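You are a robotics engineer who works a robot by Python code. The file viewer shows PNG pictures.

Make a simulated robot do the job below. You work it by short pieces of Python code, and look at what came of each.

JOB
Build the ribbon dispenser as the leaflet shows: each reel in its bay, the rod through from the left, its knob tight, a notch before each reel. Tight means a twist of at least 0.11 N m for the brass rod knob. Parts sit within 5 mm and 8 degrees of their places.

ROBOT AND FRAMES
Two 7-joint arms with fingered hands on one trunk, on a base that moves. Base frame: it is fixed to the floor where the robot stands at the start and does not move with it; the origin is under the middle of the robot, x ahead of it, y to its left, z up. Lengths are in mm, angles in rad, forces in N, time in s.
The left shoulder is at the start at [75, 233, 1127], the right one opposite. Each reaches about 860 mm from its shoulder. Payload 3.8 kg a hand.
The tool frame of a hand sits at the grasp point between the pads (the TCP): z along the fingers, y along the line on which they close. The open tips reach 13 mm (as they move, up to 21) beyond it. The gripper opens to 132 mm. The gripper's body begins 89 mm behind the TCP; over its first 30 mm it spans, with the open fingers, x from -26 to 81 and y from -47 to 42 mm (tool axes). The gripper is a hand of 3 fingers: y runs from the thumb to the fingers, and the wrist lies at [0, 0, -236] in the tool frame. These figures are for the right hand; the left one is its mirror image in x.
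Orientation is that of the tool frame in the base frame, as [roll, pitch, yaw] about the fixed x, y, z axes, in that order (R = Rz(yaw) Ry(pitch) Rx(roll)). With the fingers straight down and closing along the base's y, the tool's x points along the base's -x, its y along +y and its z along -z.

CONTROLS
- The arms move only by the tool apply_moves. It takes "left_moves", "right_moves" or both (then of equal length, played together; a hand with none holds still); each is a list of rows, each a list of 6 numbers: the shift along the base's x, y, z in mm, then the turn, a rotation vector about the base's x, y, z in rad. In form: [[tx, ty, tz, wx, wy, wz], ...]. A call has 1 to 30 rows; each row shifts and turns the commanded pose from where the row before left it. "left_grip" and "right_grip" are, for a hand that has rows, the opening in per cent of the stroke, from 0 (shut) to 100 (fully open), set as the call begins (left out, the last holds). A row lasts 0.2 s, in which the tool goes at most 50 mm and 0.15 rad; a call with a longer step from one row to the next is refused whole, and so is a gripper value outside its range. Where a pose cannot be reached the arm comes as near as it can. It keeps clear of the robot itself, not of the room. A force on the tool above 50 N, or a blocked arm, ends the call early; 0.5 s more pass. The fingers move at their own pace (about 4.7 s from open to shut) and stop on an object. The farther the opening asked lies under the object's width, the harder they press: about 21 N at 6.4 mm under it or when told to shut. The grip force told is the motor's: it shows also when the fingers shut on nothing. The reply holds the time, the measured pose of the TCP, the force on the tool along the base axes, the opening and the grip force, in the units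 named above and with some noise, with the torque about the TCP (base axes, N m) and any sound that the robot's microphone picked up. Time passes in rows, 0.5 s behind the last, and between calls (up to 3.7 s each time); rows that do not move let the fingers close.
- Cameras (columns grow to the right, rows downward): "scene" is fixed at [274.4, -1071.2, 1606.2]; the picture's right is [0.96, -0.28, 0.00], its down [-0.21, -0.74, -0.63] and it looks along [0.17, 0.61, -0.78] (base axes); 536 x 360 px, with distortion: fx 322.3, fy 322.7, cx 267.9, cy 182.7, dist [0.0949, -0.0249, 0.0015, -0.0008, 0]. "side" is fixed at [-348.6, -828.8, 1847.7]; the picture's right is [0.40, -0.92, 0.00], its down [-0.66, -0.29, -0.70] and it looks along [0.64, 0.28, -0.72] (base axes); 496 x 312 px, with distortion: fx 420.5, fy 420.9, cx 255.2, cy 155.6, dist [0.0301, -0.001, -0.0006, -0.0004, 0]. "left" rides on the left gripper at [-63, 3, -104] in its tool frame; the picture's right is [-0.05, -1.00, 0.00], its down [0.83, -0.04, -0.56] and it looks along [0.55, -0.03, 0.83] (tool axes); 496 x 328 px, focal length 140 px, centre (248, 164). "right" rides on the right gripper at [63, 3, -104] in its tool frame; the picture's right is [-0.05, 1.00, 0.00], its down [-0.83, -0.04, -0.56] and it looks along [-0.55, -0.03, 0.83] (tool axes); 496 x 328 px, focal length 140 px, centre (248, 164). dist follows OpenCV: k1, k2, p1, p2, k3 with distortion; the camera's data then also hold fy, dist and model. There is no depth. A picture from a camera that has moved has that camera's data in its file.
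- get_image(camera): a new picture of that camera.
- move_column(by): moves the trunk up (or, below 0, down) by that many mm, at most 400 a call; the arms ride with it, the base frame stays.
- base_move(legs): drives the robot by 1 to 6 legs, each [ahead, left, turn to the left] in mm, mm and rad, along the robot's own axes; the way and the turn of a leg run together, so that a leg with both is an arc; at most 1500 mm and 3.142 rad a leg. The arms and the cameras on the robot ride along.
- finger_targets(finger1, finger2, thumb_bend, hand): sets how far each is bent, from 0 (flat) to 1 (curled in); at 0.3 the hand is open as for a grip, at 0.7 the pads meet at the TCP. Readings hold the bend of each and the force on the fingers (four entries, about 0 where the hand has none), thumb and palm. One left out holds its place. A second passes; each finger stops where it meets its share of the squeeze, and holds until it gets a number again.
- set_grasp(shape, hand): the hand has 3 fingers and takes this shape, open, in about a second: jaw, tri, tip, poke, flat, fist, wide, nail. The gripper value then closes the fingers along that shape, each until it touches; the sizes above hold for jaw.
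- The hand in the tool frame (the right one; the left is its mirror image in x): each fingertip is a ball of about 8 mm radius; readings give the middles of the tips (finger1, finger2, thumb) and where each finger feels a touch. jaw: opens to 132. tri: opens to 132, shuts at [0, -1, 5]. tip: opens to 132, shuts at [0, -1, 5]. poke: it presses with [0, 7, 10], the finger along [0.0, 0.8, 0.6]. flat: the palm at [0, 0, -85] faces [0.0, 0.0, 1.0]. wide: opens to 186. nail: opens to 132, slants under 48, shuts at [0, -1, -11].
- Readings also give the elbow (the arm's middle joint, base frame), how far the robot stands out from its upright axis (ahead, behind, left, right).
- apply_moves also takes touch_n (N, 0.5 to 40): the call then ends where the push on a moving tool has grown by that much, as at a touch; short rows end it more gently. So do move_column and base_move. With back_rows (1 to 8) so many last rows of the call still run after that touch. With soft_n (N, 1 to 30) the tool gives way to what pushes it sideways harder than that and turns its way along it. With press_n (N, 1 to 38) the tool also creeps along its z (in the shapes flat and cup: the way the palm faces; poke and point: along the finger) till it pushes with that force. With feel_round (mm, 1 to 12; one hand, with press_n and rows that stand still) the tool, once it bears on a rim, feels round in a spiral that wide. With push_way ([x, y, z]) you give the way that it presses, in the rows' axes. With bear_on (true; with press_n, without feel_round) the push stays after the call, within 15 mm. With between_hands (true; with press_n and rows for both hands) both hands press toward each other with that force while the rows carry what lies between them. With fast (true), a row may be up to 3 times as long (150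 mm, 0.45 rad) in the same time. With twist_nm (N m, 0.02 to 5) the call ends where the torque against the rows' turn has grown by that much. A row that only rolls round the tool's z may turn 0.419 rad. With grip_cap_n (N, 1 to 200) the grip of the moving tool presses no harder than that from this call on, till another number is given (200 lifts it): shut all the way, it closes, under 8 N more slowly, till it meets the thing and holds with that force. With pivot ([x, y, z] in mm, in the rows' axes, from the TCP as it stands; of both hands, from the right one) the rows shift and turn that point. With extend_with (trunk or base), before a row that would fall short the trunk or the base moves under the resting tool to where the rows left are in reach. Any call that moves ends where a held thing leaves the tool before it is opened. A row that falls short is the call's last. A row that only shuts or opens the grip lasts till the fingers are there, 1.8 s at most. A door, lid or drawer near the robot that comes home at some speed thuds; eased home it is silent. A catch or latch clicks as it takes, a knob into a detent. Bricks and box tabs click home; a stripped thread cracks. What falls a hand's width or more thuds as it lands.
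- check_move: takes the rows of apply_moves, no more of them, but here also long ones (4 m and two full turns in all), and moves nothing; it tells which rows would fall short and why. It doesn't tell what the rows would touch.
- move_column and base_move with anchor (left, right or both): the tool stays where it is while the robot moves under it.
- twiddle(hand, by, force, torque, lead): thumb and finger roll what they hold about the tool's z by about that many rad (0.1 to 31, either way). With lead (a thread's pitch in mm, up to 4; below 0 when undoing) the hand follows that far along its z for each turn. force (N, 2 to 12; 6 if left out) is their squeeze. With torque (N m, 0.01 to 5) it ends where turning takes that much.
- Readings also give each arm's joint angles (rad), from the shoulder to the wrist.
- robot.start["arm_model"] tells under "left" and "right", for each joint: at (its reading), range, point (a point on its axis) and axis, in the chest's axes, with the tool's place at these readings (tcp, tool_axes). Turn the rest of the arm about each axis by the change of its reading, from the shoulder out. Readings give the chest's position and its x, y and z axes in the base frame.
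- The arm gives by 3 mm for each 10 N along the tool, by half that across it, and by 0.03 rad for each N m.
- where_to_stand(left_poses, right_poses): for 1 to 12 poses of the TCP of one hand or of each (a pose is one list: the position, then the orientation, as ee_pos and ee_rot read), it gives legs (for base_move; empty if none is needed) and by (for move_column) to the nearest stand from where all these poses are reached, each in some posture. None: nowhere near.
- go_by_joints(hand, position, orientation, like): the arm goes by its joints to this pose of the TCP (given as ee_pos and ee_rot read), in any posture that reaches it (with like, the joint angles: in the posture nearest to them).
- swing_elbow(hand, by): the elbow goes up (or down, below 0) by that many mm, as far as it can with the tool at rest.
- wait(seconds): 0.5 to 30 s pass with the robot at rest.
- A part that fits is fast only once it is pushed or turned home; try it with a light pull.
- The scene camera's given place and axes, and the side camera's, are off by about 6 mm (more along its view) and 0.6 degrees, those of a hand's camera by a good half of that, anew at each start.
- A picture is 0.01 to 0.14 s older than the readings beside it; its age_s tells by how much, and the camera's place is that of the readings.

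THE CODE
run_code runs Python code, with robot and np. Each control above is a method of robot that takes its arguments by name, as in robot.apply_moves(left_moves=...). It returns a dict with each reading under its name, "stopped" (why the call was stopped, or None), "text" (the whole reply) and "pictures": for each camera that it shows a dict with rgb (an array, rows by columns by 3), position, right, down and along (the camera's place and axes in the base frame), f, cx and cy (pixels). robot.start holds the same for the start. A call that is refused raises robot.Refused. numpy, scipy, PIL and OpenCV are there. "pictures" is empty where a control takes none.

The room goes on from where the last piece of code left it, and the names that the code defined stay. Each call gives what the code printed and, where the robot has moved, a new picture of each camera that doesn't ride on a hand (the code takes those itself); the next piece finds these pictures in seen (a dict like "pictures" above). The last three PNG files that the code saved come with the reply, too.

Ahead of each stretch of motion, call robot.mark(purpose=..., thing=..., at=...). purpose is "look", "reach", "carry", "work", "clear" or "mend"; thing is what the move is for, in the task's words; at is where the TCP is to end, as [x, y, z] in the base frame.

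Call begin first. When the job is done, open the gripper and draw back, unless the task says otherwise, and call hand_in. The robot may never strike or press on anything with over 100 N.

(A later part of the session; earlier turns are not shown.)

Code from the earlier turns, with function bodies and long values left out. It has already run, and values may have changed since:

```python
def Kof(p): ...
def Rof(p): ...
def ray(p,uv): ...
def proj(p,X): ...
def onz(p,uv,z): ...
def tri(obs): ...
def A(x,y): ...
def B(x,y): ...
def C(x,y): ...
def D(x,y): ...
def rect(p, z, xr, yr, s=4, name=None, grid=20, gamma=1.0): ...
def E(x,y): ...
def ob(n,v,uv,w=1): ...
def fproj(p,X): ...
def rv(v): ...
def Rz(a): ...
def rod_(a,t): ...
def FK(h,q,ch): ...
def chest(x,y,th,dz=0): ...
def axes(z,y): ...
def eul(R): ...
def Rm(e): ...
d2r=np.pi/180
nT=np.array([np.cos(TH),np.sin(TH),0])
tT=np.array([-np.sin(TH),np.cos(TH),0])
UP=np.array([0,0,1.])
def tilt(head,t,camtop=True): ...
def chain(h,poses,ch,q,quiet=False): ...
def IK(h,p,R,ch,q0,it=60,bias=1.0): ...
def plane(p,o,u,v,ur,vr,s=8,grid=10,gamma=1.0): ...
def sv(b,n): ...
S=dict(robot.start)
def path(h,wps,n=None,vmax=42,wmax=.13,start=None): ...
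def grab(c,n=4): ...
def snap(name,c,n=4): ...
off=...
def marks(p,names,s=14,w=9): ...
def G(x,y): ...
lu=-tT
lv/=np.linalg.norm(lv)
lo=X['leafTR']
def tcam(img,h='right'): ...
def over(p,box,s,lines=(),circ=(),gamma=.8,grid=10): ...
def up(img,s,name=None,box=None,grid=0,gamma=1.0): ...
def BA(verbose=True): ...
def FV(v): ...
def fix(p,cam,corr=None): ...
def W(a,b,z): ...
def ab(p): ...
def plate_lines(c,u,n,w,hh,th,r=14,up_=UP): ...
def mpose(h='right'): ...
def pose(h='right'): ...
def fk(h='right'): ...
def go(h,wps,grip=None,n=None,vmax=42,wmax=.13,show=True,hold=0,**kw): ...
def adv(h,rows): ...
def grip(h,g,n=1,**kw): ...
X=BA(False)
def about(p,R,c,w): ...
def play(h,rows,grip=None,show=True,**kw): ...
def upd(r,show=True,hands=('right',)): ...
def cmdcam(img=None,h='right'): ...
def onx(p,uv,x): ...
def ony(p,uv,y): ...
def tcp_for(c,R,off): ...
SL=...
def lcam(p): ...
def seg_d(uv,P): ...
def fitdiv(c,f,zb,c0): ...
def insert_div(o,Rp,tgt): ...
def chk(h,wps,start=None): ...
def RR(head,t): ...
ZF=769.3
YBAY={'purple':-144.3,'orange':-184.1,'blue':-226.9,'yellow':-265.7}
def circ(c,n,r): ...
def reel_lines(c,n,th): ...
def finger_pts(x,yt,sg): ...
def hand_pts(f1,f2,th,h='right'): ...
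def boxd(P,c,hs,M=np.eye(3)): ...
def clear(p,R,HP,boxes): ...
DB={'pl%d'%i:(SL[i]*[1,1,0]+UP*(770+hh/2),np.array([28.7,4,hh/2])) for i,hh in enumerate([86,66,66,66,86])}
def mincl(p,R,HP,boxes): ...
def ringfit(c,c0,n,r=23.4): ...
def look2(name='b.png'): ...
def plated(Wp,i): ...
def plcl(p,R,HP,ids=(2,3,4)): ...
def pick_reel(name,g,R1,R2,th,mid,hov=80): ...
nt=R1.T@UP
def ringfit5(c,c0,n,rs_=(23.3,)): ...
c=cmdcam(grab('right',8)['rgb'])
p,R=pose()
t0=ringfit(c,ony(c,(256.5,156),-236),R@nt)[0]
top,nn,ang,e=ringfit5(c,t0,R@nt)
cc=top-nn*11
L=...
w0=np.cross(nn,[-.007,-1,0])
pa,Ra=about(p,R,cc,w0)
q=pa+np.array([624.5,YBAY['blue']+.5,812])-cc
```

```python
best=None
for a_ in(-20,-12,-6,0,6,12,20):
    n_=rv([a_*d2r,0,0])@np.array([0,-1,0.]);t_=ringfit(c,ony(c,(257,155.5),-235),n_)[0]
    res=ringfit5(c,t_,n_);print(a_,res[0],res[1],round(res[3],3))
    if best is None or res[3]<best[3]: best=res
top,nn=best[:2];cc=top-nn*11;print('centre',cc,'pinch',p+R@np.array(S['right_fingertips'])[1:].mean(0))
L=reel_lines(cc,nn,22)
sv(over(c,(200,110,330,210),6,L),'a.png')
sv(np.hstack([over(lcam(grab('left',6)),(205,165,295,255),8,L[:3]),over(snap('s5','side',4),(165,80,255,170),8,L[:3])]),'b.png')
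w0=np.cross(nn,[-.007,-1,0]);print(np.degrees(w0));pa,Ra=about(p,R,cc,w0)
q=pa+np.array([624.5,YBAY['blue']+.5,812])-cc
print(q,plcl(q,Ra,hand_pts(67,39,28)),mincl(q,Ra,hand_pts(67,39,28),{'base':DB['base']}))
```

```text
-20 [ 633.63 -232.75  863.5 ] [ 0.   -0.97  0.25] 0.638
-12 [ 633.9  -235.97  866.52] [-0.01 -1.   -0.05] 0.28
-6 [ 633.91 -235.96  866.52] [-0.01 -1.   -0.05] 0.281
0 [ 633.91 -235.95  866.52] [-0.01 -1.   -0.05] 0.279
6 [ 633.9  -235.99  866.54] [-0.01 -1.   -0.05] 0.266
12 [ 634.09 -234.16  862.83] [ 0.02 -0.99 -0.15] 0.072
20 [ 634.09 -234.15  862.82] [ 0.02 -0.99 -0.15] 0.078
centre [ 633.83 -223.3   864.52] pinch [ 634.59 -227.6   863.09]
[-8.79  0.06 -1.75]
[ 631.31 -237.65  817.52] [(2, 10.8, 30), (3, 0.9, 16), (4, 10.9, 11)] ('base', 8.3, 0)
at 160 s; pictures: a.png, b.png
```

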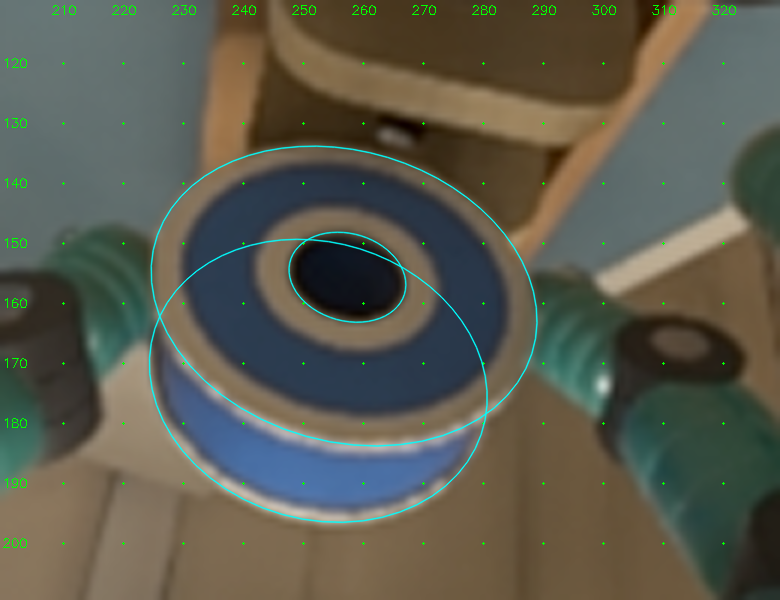

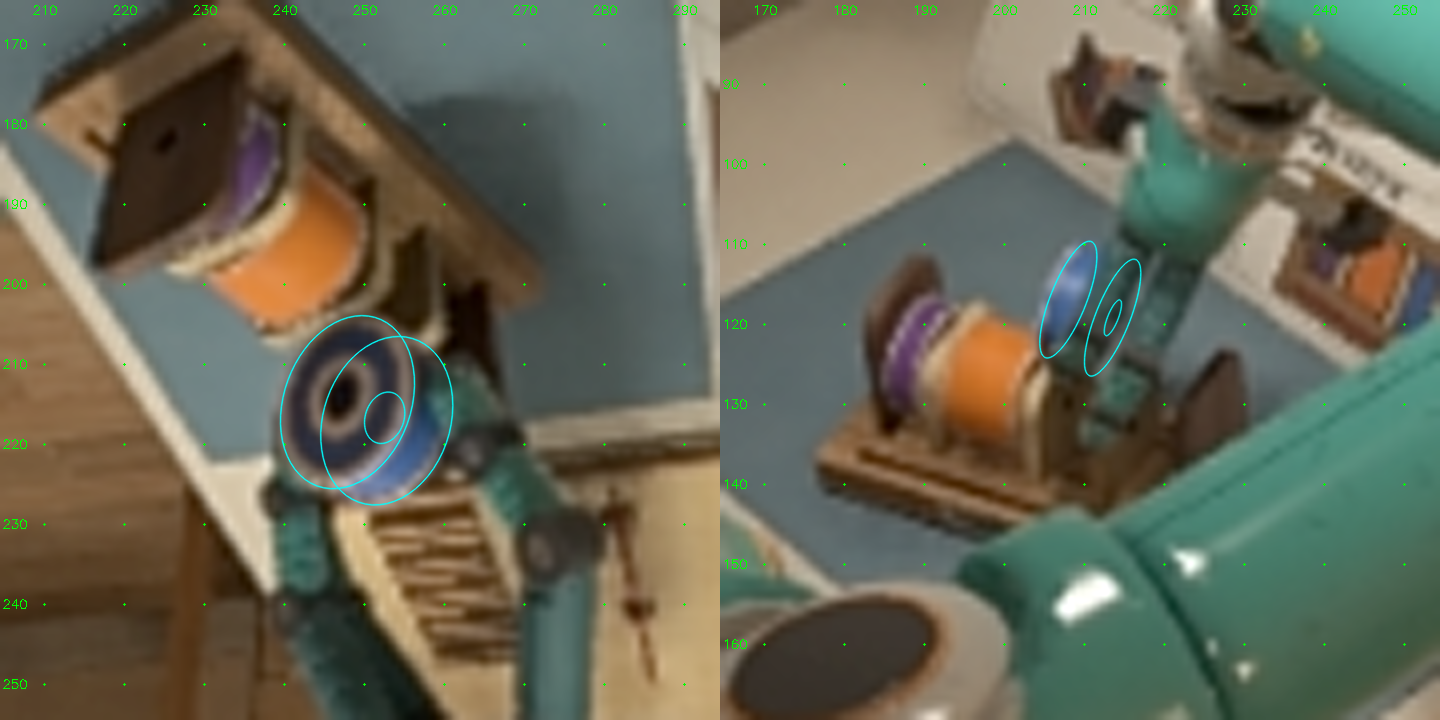

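```python
q=pa+np.array([624.8,YBAY['blue'],812])-cc
robot.mark(purpose='mend',thing='square the blue reel over its bay',at=(q+UP*58).tolist())
go('right',[(p+UP*5,R),(q+UP*58,Ra)],vmax=6,wmax=.05,show=False)
c=cmdcam(grab('right',4)['rgb']);p2,R2_=pose()
res=ringfit5(c,p2+R2_@R.T@(top-p),R2_@R.T@nn);print(res,res[0]-11*res[1])
assert abs((res[0]-11*res[1])[1]-YBAY['blue'])<1.5 and abs(res[1][2])<.06
robot.mark(purpose='carry',thing='blue reel to its bay',at=q.tolist())
go('right',[(q-UP*5,Ra)],vmax=4.5,touch_n=1.8);print(q)
up(grab('right',2)['rgb'],2,'a.png');look2()
```

```text
(array([ 624.73, -237.88,  869.98]), array([-0.01, -1.  , -0.  ]), array([-0.03,  0.07]), 0.06747581225484822) [ 624.79 -226.88  869.98]
t 165.7 stopped: stopped in row 16 (right hand): the force on the tool changed by as much as was asked; the commanded pose now lies on the row's line, as far along as the tool got {'right_touch': [None, [-11.2, 33.8, 9.2], [-0.5, -20.2, 6.1]]} chest [186.6, -192.8, 1113.6]
  right [632.0, -237.8, 818.3] fk [ 631.2 -237.7  817.4] [-2.994, 0.294, -1.347] F [-0.5, -0.2, 1.0] T [-0.03, 0.01, -0.01] w 79.7 g 8.6 
   ff [0.0, 8.6, 0.0, 0.0, 8.6, 0.0] tips [[13.0, 66.7, 5.6], [-11.6, 39.1, 9.1], [0.0, -27.8, 6.1]] q [1.946, 0.599, -1.604, 1.611, -1.445, 0.942, 0.878] elb [461.3, -553.6, 1130.2]
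   cmd [ 631.61 -238.15  817.81]
[ 631.61 -238.15  817.52]
at 166 s; pictures: scene, side, a.png, b.png
```

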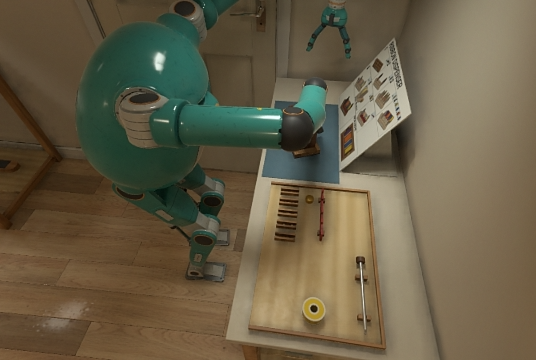

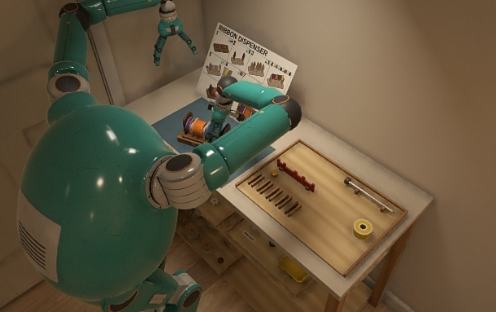

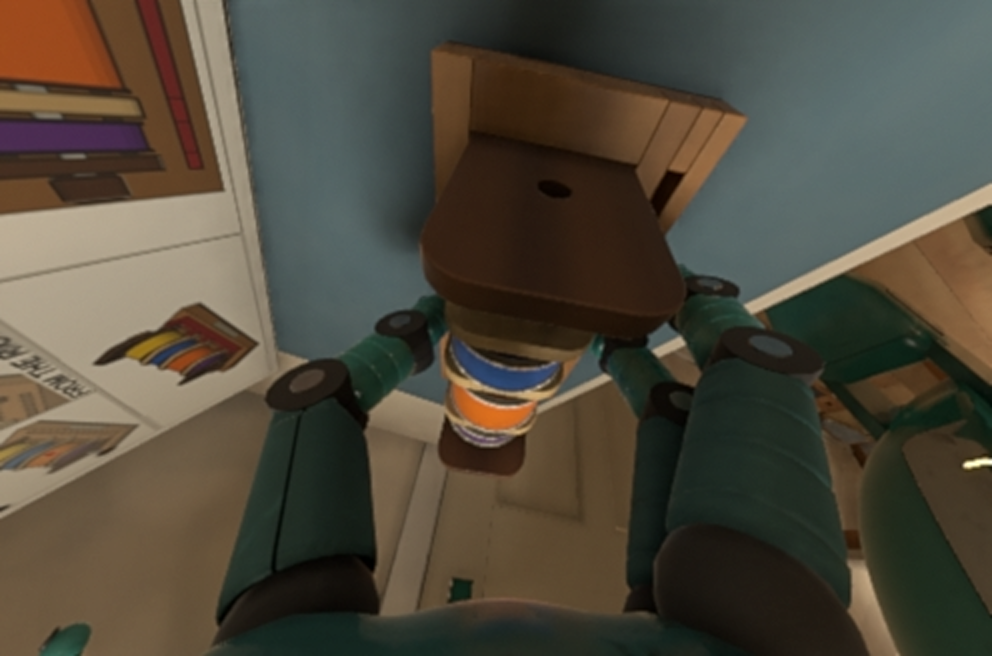

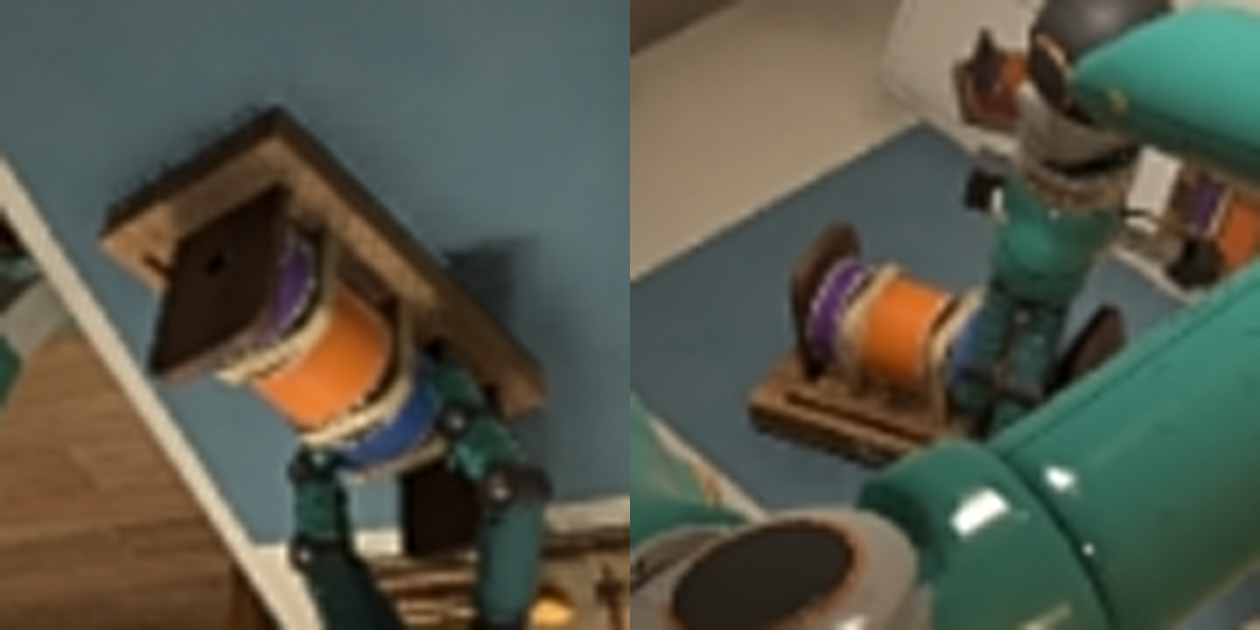

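```python
R1=RR(-88,57);R2y=RR(-90.4,-33);cY=np.array([445.7,-829.2,784.3]);g=tcp_for(cY,R1,[-6,.5,7])
qq=tcp_for([624.5,YBAY['yellow'],812],R2y,[-7,2,7])
p,R=pose()
wp=[(p+[0,-8,68],R),([545,-530,905],RR(-90,12)),(g+UP*72,R1),(g+UP*36,R1)]
assert chk('right',wp+[(g,R1),(g+UP*80,R1),(qq+UP*90,R2y),(qq,R2y)])
robot.mark(purpose='clear',thing='blue reel',at=wp[0][0].tolist())
grip('right',63)
robot.mark(purpose='reach',thing='yellow reel',at=g.tolist())
go('right',wp,vmax=36,wmax=.12)
r20=snap('r20','right',6);c=cmdcam(r20['rgb']);c20=c;print(ringfit(c,X['yellow'],UP),X['yellow'])
sv(over(c,(0,0,390,290),4,[circ([*cY[:2],z],UP,r) for z,r in((799.3,27.8),(799.3,8.5),(ZF,27.8))],grid=20),'a.png');look2()
```

```text
every row is in reach
t 168.7 stopped: None {'left_mean force': [-0.05, -0.03, -0.01], 'right_mean force': [0.0, 0.06, 0.05]} chest [186.7, -192.8, 1113.7]
  right [629.7, -237.9, 818.2] fk [ 630.5 -238.2  816.7] [-2.994, 0.294, -1.347] F [0.4, 0.0, -1.3] T [0.0, 0.01, -0.01] w 84.4 g 0.1 
   ff [0.1, 0.0, 0.0, 0.0, 0.0, 0.1] tips [[11.8, 49.9, 4.4], [-11.4, 49.4, 5.1], [-0.7, -51.6, 3.9]] q [1.946, 0.6, -1.606, 1.614, -1.447, 0.941, 0.883] elb [463.8, -553.0, 1132.9]
   cmd [ 631.61 -238.15  817.81]
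t 173.4 stopped: None {} chest [187.6, -192.1, 1112.6]
  right [445.9, -826.0, 828.1] fk [ 445.6 -826.3  827.1] [2.884, -0.977, -1.221] F [-0.7, 0.1, 0.2] T [0.01, -0.01, 0.01] w 84.0 g 0.1 
   ff [0.0, 0.0, 0.0, 0.0, 0.0, 0.0] tips [[11.8, 49.9, 4.4], [-11.4, 49.4, 5.1], [0.6, -49.7, 4.9]] q [1.878, 1.457, -2.142, 2.037, -2.471, 1.55, 0.799] elb [256.4, -735.2, 1170.3]
   cmd [ 447.13 -826.45  829.  ]
(array([ 446.48, -828.37,  801.62]), 0.06879316372065958) [ 445.86 -828.98  799.2 ]
at 173 s; pictures: scene, side, a.png, b.png
```

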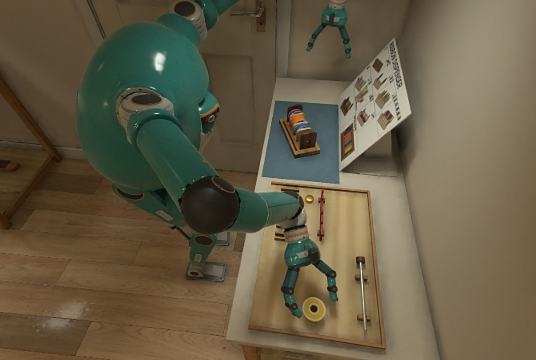

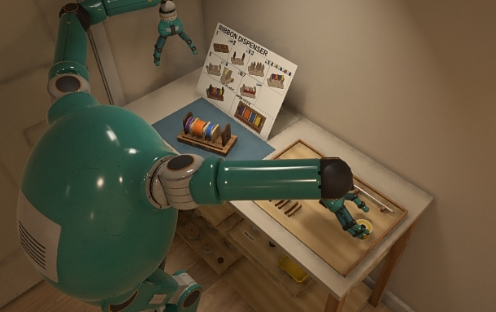

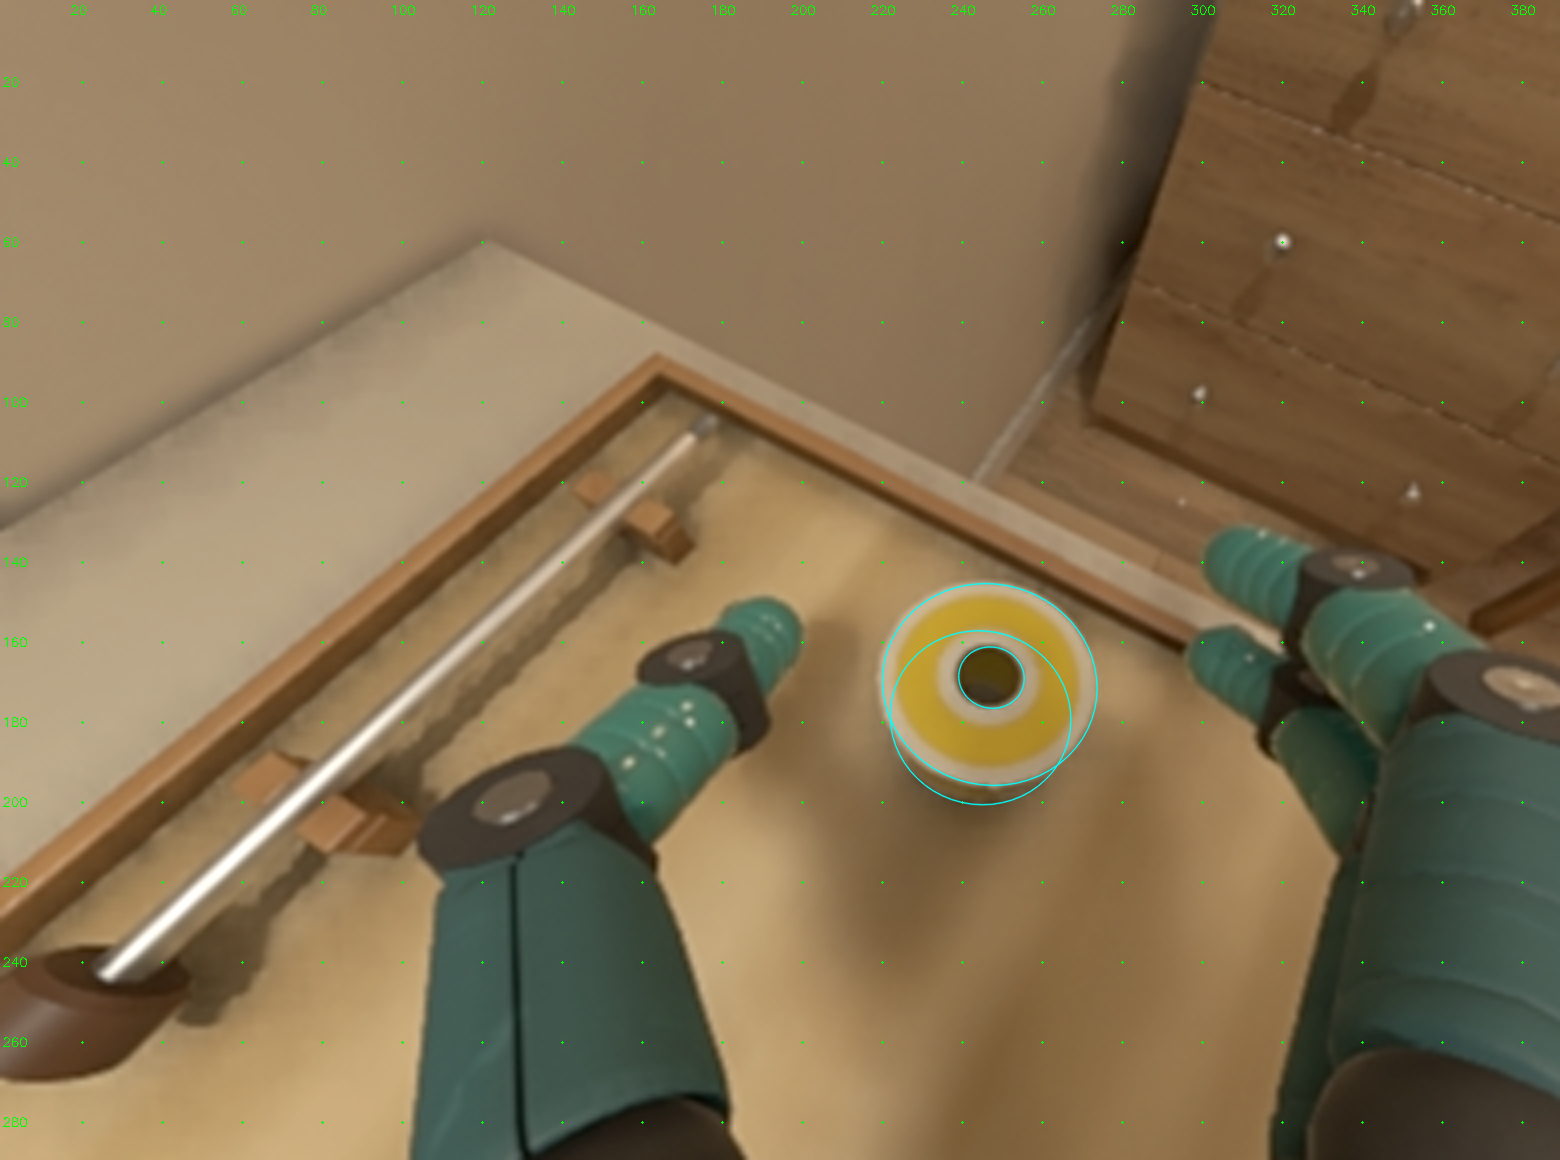

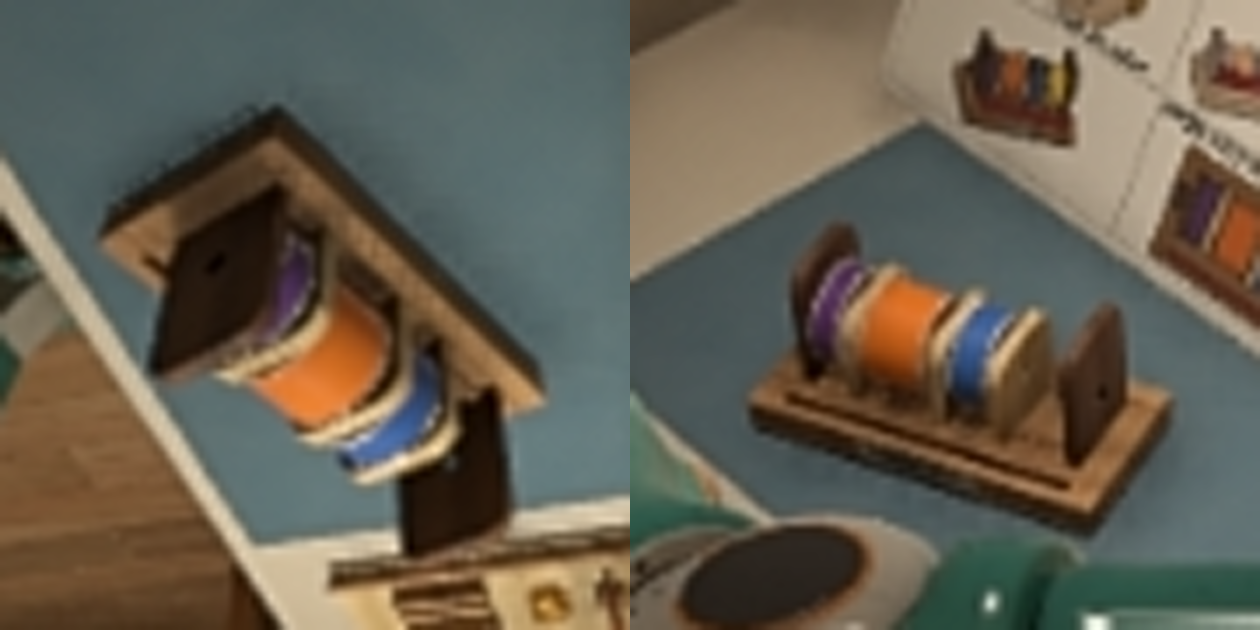

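```python
g=g+[.6,.4,.7]
go('right',[(g+UP*12,R1)],vmax=14,show=False)
r=go('right',[(g,R1)],vmax=5,touch_n=2,show=False);assert not r['stopped']
upd(robot.finger_targets(finger2=.615,thumb_bend=.615,hand='right'))
assert min(S['right_finger forces'][1],S['right_finger forces'][4])>4.5
T=np.array(S['right_fingertips'])[1:].mean(0);pin=g+R1@T;print('pinch',pin)
c=cmdcam(grab('right',3)['rgb']);top,e=ringfit(c,[pin[0],pin[1],800],UP);print('top in grasp',top,e);assert e<.2
nt=R1.T@UP;ft=R1.T@(top-g);off=ft-nt*15.5
q=tcp_for([624.6,YBAY['yellow'],812.3],R2y,off)
robot.mark(purpose='carry',thing='yellow reel to its bay',at=q.tolist())
go('right',[(g+UP*25,R1),(g+UP*70,R1),([545,-560,905],RR(-90,12)),(q+[-8,-55,100],R2y),(q+UP*80,R2y)],vmax=32,wmax=.09)
c=cmdcam(grab('right',6)['rgb']);p,R=pose();top,nn,ang,e=ringfit5(c,ringfit(c,p+R@ft,R@nt)[0],R@nt);cc=top-nn*15.5;print('centre',cc,nn,ang,e,'pinch',p+R@T)
L=reel_lines(cc,nn,31)
for i in (3,4): L+=plate_lines(SL[i]-UP*14,np.array([1.,0,0]),np.array([0,1.,0]),57.4,86 if i in(0,4) else 66,8)[:1]
sv(over(c,(150,40,370,230),5,L),'a.png')
sv(np.hstack([over(lcam(grab('left',4)),(205,165,295,255),8,L[:3]),over(snap('s5','side',4),(165,80,255,170),8,L[:3])]),'b.png')
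```

```text
t 177.0 stopped: None {'left_mean force': [0.11, -0.15, -0.28], 'right_mean force': [0.03, 0.14, 0.42], 'right_touch': [None, [-11.2, 41.1, 6.4], [-0.6, -13.8, 4.0]]} chest [188.6, -193.5, 1111.0]
  right [447.4, -824.9, 794.8] fk [ 446.5 -825.5  794.8] [2.885, -0.975, -1.222] F [0.8, 0.7, 0.4] T [-0.01, 0.0, 0.05] w 55.6 g 12.3 
   ff [0.0, 12.1, 0.0, 0.1, 12.3, 0.0] tips [[11.8, 49.9, 4.4], [-11.6, 46.1, 6.9], [0.0, -20.2, 2.9]] q [1.829, 1.382, -2.175, 1.976, -2.485, 1.51, 0.873] elb [278.7, -734.9, 1152.1]
pinch [ 434.06 -828.74  788.1 ]
top in grasp [ 434.15 -830.86  800.9 ] 0.2425665006636315
Traceback (most recent call last):
  File "code68", line 8, in <module>
    c=cmdcam(grab('right',3)['rgb']);top,e=ringfit(c,[pin[0],pin[1],800],UP);print('top in grasp',top,e);assert e<.2
                                                                                                                ^^^^
AssertionError
at 177 s; pictures: scene, side
```

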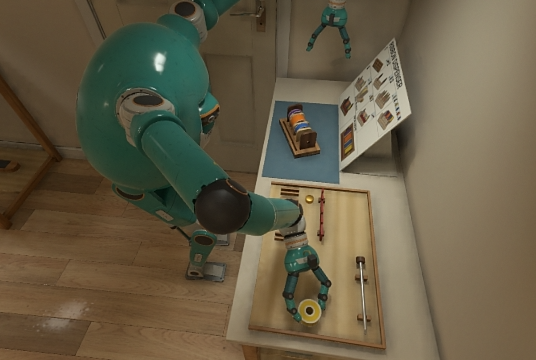

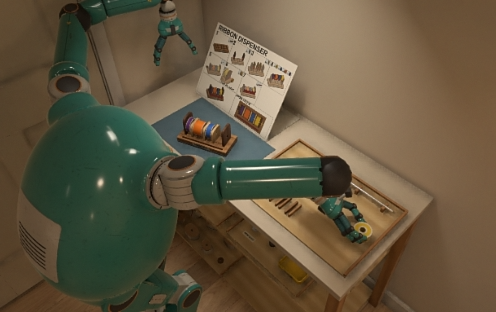

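```python
upd(robot.finger_targets(finger1=.38,hand='right'))
T=np.array(S['right_fingertips'])[1:].mean(0);pin=g+R1@T;print('pinch',pin)
c=cmdcam(grab('right',3)['rgb']);top,e=ringfit(c,[pin[0],pin[1],800],UP);print('top in grasp',top,e)
sv(over(c,(150,90,370,230),5,reel_lines(top-UP*15.5,UP,31)),'a.png')
```

```text
t 177.8 stopped: None {'left_mean force': [0.11, -0.05, -0.04], 'right_mean force': [-0.06, 0.17, 1.04], 'right_touch': [None, [-10.9, 30.8, 6.7], [-1.2, -24.4, 5.3]]} chest [188.7, -193.4, 1111.0]
  right [447.6, -824.7, 795.1] fk [ 446.5 -825.2  794.7] [2.885, -0.974, -1.224] F [0.8, -0.6, 1.5] T [-0.02, 0.07, -0.01] w 76.1 g 7.0 
   ff [0.1, 7.2, 0.1, 0.0, 7.6, 0.1] tips [[12.4, 60.5, 6.5], [-11.7, 36.2, 7.2], [0.0, -30.5, 5.6]] q [1.829, 1.382, -2.175, 1.977, -2.485, 1.51, 0.873] elb [278.7, -734.9, 1152.1]
pinch [ 444.01 -828.68  785.79]
top in grasp [ 444.55 -830.02  799.56] 0.07085619576986346
at 178 s; pictures: scene, side, a.png
```

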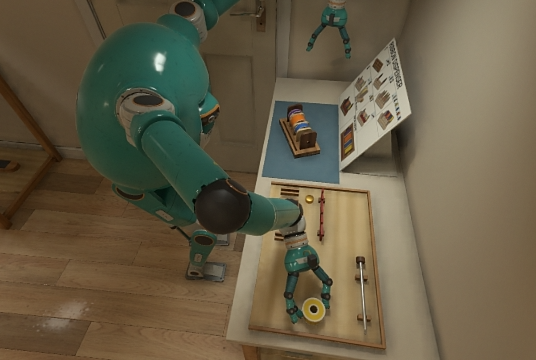

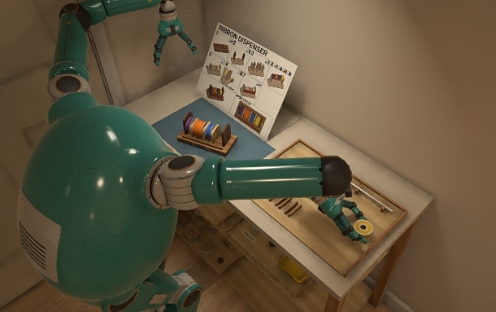

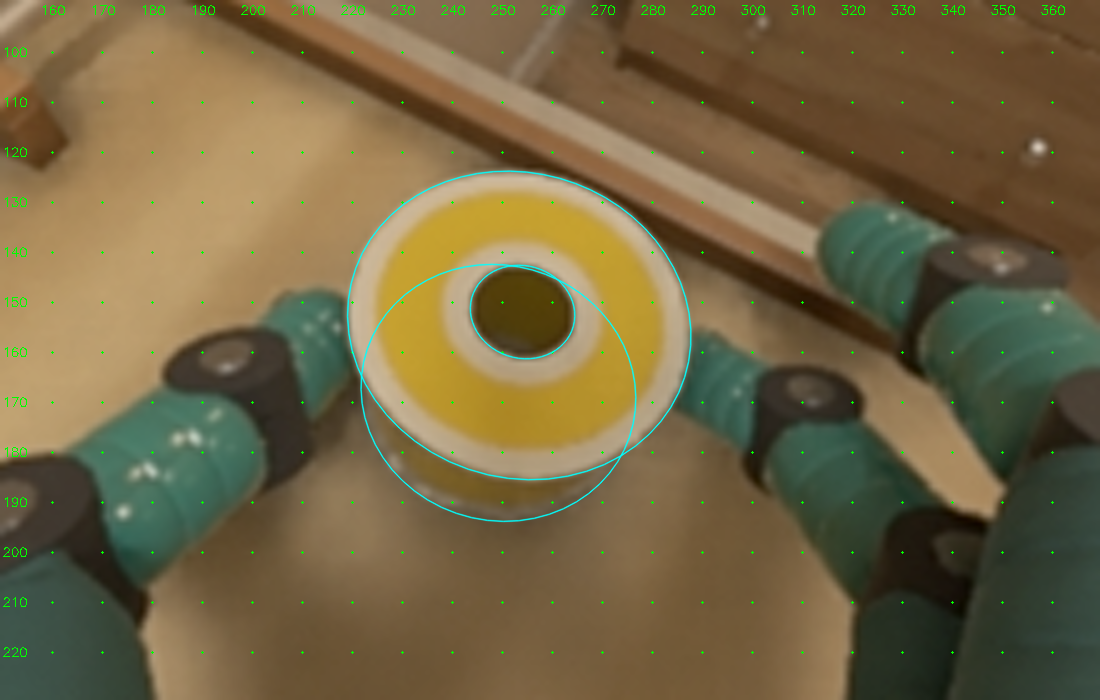

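```python
nt=R1.T@UP;ft=R1.T@(top-g);off=ft-nt*15
q=tcp_for([624.6,YBAY['yellow'],812.3],R2y,off)
robot.mark(purpose='carry',thing='yellow reel to its bay',at=q.tolist())
go('right',[(g+UP*25,R1),(g+UP*70,R1),([545,-560,905],RR(-90,12)),(q+[-8,-55,100],R2y),(q+UP*80,R2y)],vmax=32,wmax=.09)
c=cmdcam(grab('right',6)['rgb']);p,R=pose();top,nn,ang,e=ringfit5(c,ringfit(c,p+R@ft,R@nt)[0],R@nt);cc=top-nn*15;print('centre',cc,nn,ang,e,'pinch',p+R@T)
L=reel_lines(cc,nn,30)
for i in (3,4): L+=plate_lines(SL[i]-UP*14,np.array([1.,0,0]),np.array([0,1.,0]),57.4,86 if i in(0,4) else 66,8)[:1]
sv(over(c,(150,40,370,230),5,L),'a.png')
sv(np.hstack([over(lcam(grab('left',4)),(205,165,295,255),8,L[:3]),over(snap('s5','side',4),(165,80,255,170),8,L[:3])]),'b.png')
```

```text
t 183.0 stopped: None {'right_touch': [None, [-11.6, 32.1, 8.0], [-0.5, -23.4, 4.5]]} chest [186.2, -193.4, 1113.8]
  right [628.1, -273.7, 896.9] fk [ 627.8 -274.3  895.5] [-3.033, 0.561, -1.375] F [0.1, -0.5, -0.1] T [-0.03, 0.0, 0.0] w 75.2 g 7.6 
   ff [0.0, 7.7, 0.1, 0.0, 7.7, 0.0] tips [[12.4, 60.5, 6.5], [-11.8, 37.0, 7.2], [0.2, -29.4, 4.8]] q [1.948, 0.831, -1.52, 1.644, -1.051, 0.93, 0.578] elb [424.7, -616.0, 1154.3]
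   cmd [ 627.85 -274.86  896.16]
centre [ 622.94 -266.35  892.31] [-0.03 -1.    0.02] [-0.92 -1.24] 0.061390860837384764 pinch [ 624.09 -266.93  893.66]
at 183 s; pictures: scene, side, a.png, b.png
```

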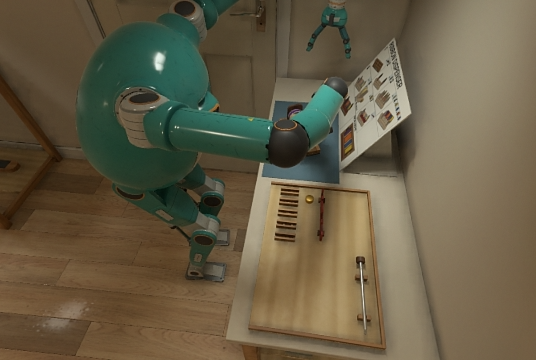

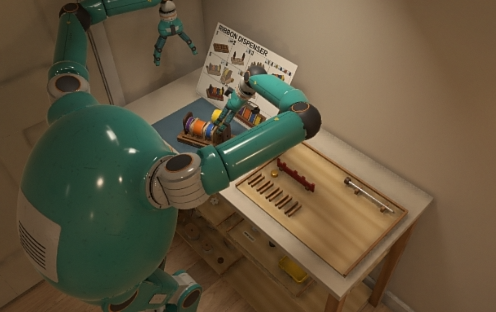

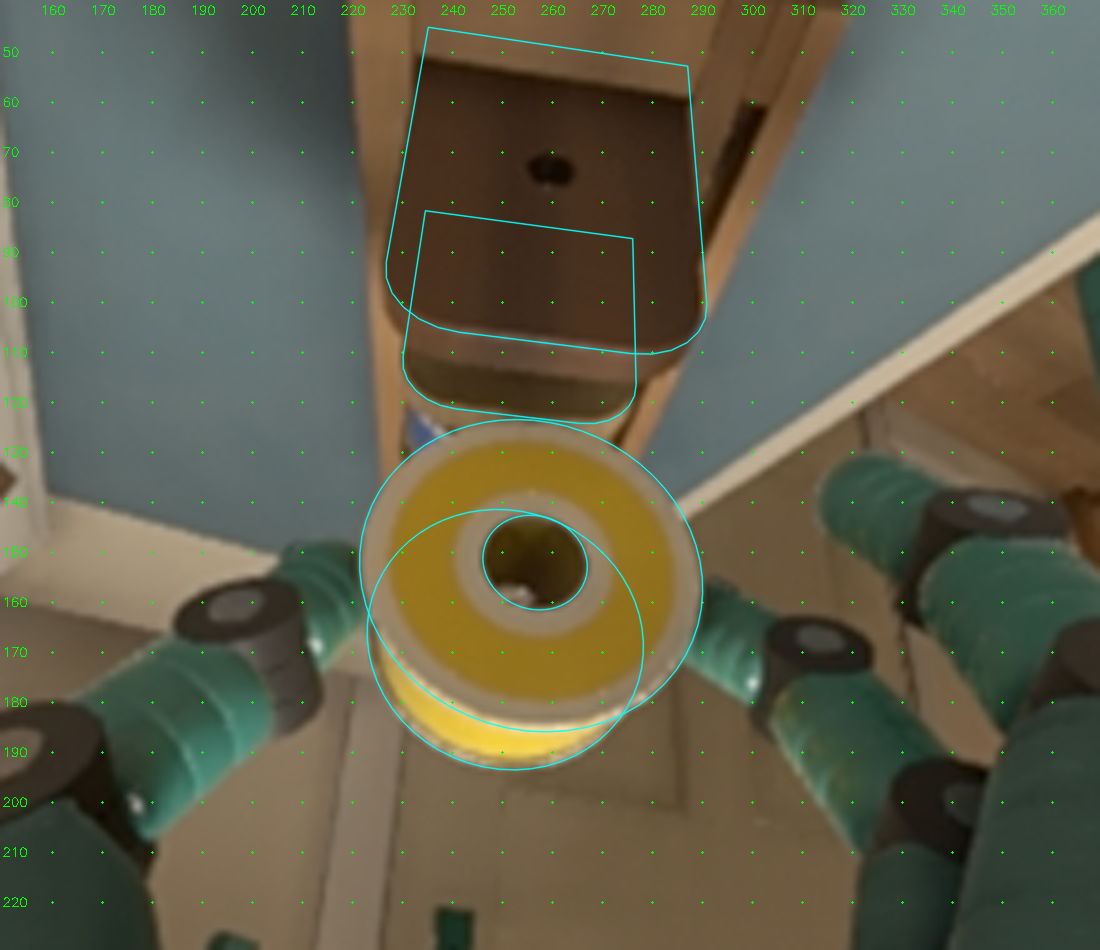

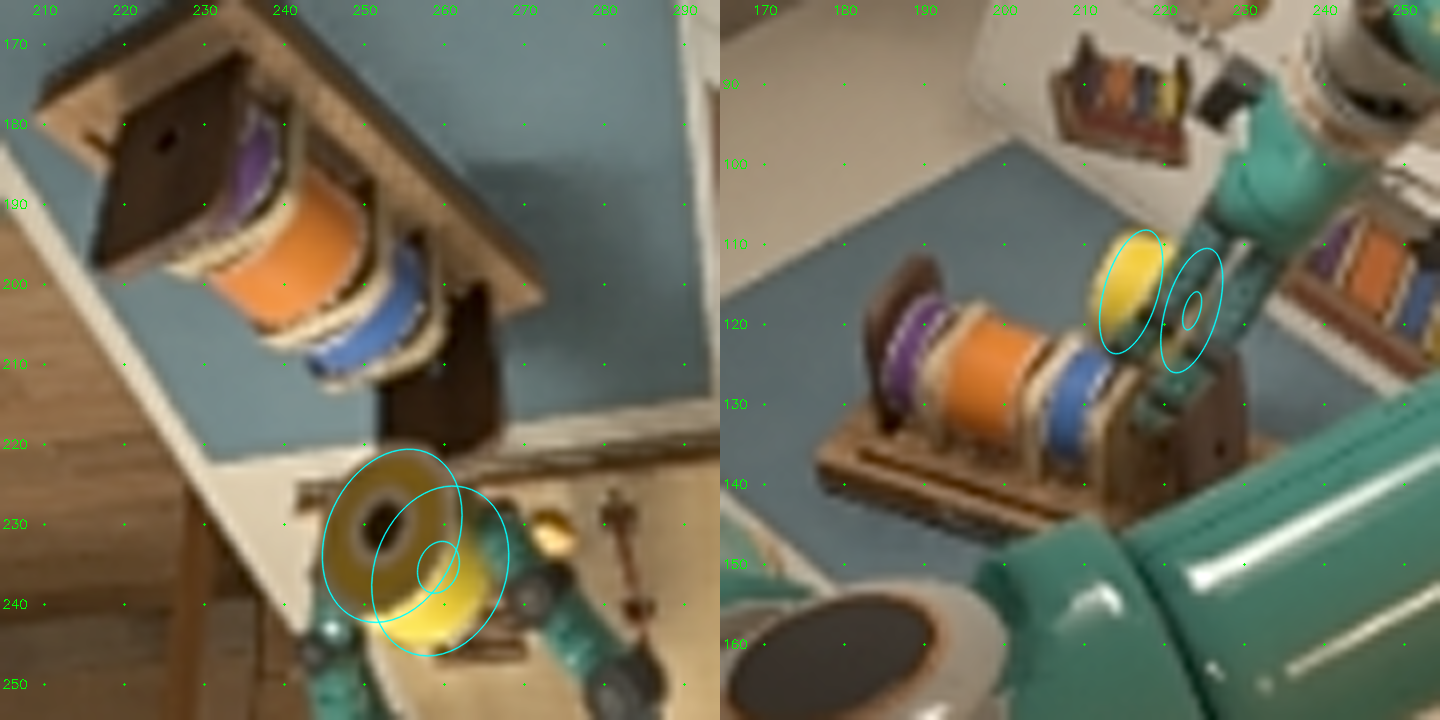

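```python
pa,Ra=about(p,R,cc,np.cross(nn,[-.007,-1,0]));q=pa+np.array([624.2,-266.2,812.3])-cc
go('right',[(q+UP*73,Ra),(q-UP*5,Ra)],vmax=5,wmax=.02,touch_n=1.8);print(q)
up(grab('right',2)['rgb'],2,'a.png');look2()
# rod measurements from earlier pictures
v18,v20=FV('r18'),FV('r20')
for nme,obs in {'tip':[(v18,(456.6,104)),(v20,(178,104)),(FV('scene'),A(1018,1157))],'headface':[(v20,(28,242)),(FV('scene'),A(985,643)),(FV('side'),B(832,361)),(v18,(352.3,116.3))]}.items():
    x,e=tri(obs);print(nme,x,ab(x),e)
sv(np.vstack([plane(v,W(0,0,789),-tT,nT,(425,655),(300,350),6,10,.7) for v in(v18,v20,FV('scene'),FV('side'))]),'c.png')
```

```text
t 185.3 stopped: stopped in row 9 (right hand): the force on the tool changed by as much as was asked; the commanded pose now lies on the row's line, as far along as the tool got {'right_touch': [None, [-11.1, 31.2, 7.5], [-1.0, -21.5, 5.9]]} chest [186.2, -193.5, 1113.8]
  right [629.0, -274.9, 866.3] fk [ 629.1 -274.   864.7] [-3.024, 0.577, -1.351] F [-0.4, 0.1, 0.0] T [0.01, -0.02, -0.05] w 75.1 g 7.9 
   ff [0.0, 7.9, 0.0, 0.1, 7.9, 0.1] tips [[12.4, 60.5, 6.5], [-11.8, 37.0, 7.2], [0.2, -29.4, 4.8]] q [1.883, 0.808, -1.525, 1.618, -1.073, 0.895, 0.522] elb [430.3, -613.7, 1132.7]
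   cmd [ 629.29 -274.67  865.56]
[ 629.29 -274.67  816.01]
tip [ 542.24 -910.02  788.68] [ 324.2 -633.2  788.7] [array([-1.1,  0.6]), array([ 0.6, -0.9]), array([ 0.2, -0.4])]
headface [ 609.53 -745.    790.94] [ 323.2 -455.   790.9] [array([-4.8,  2.3]), array([-0.4,  0.4]), array([0.4, 0.2]), array([-0.6, -0.1])]
at 185 s; pictures: scene, side, a.png, b.png, c.png
```

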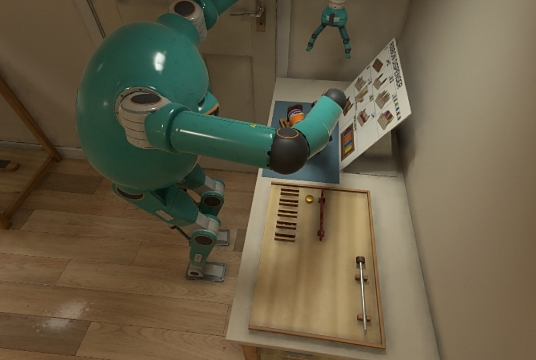

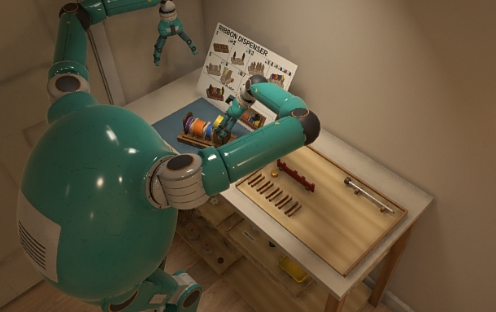

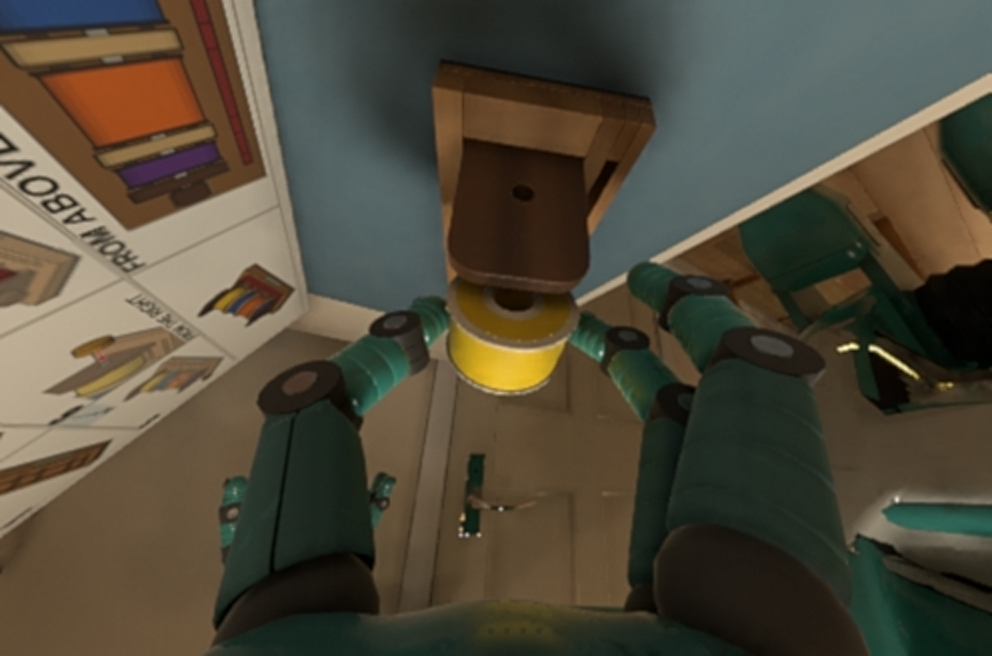

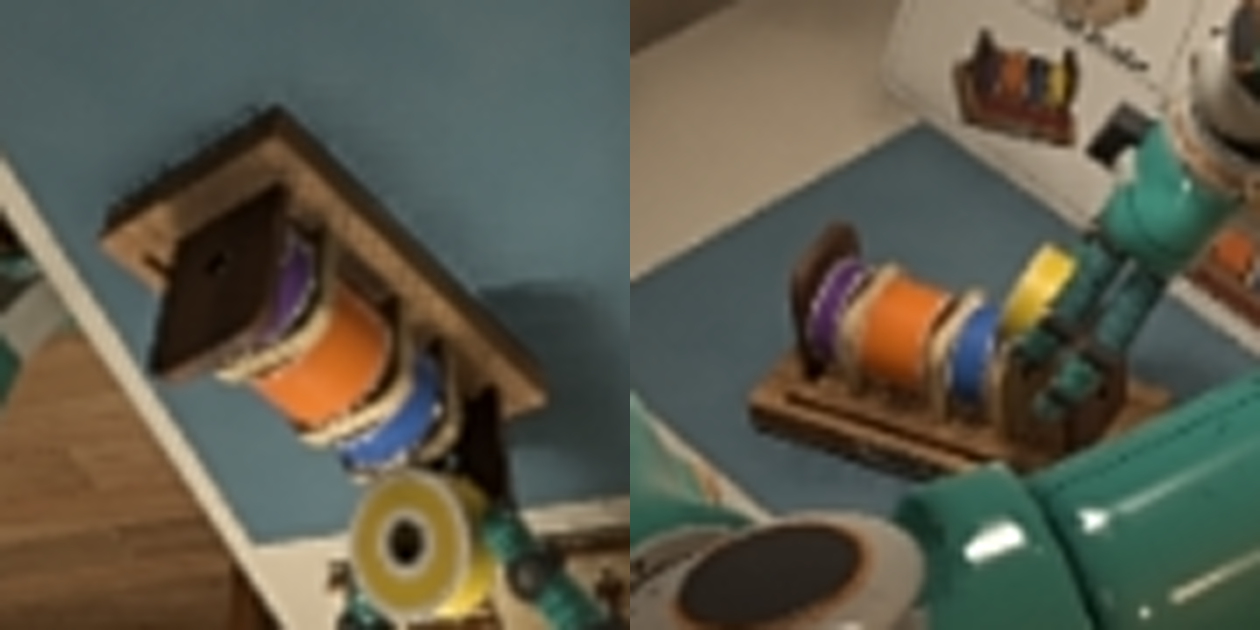

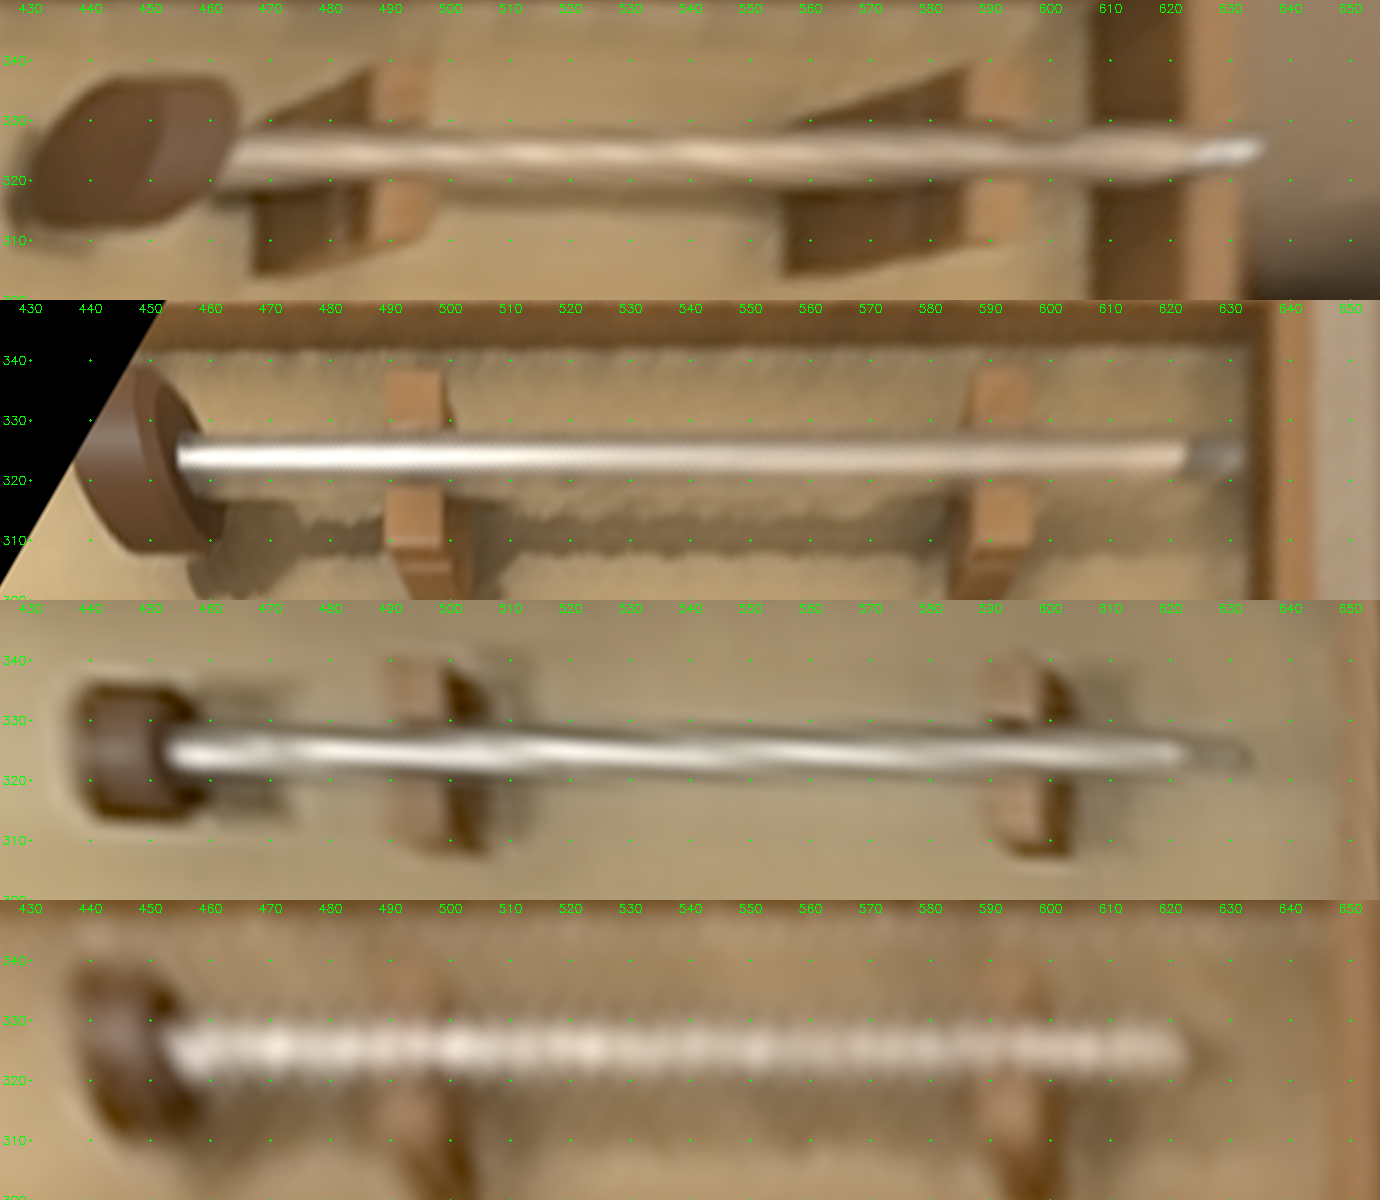

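```python
cprev=c
c=cmdcam(grab('right',8)['rgb']);p,R=pose();print('pinch',p+R@T)
L=[]
for i in (4,): L+=plate_lines(SL[i]-UP*14,np.array([1.,0,0]),np.array([0,1.,0]),57.4,86,8)
sv(over(c,(210,110,310,205),12,L,grid=5),'a.png')
L=[]
for i in range(5): L+=plate_lines(SL[i]-UP*14,np.array([1.,0,0]),np.array([0,1.,0]),57.4,86 if i in(0,4) else 66,8)
sv(np.hstack([over(FV('s5'),(170,100,240,155),11,L),over(FV('s5'),(170,100,240,155),11,[])]),'b.png')
sv(np.hstack([over(cprev,(215,95,300,200),9,L[6:]+reel_lines(cc,nn,30)[2:],grid=5),over(cprev,(215,95,300,200),9,[],grid=5)]),'c.png')
```

```text
pinch [ 625.36 -266.78  863.19]
at 185 s; pictures: a.png, b.png, c.png
```

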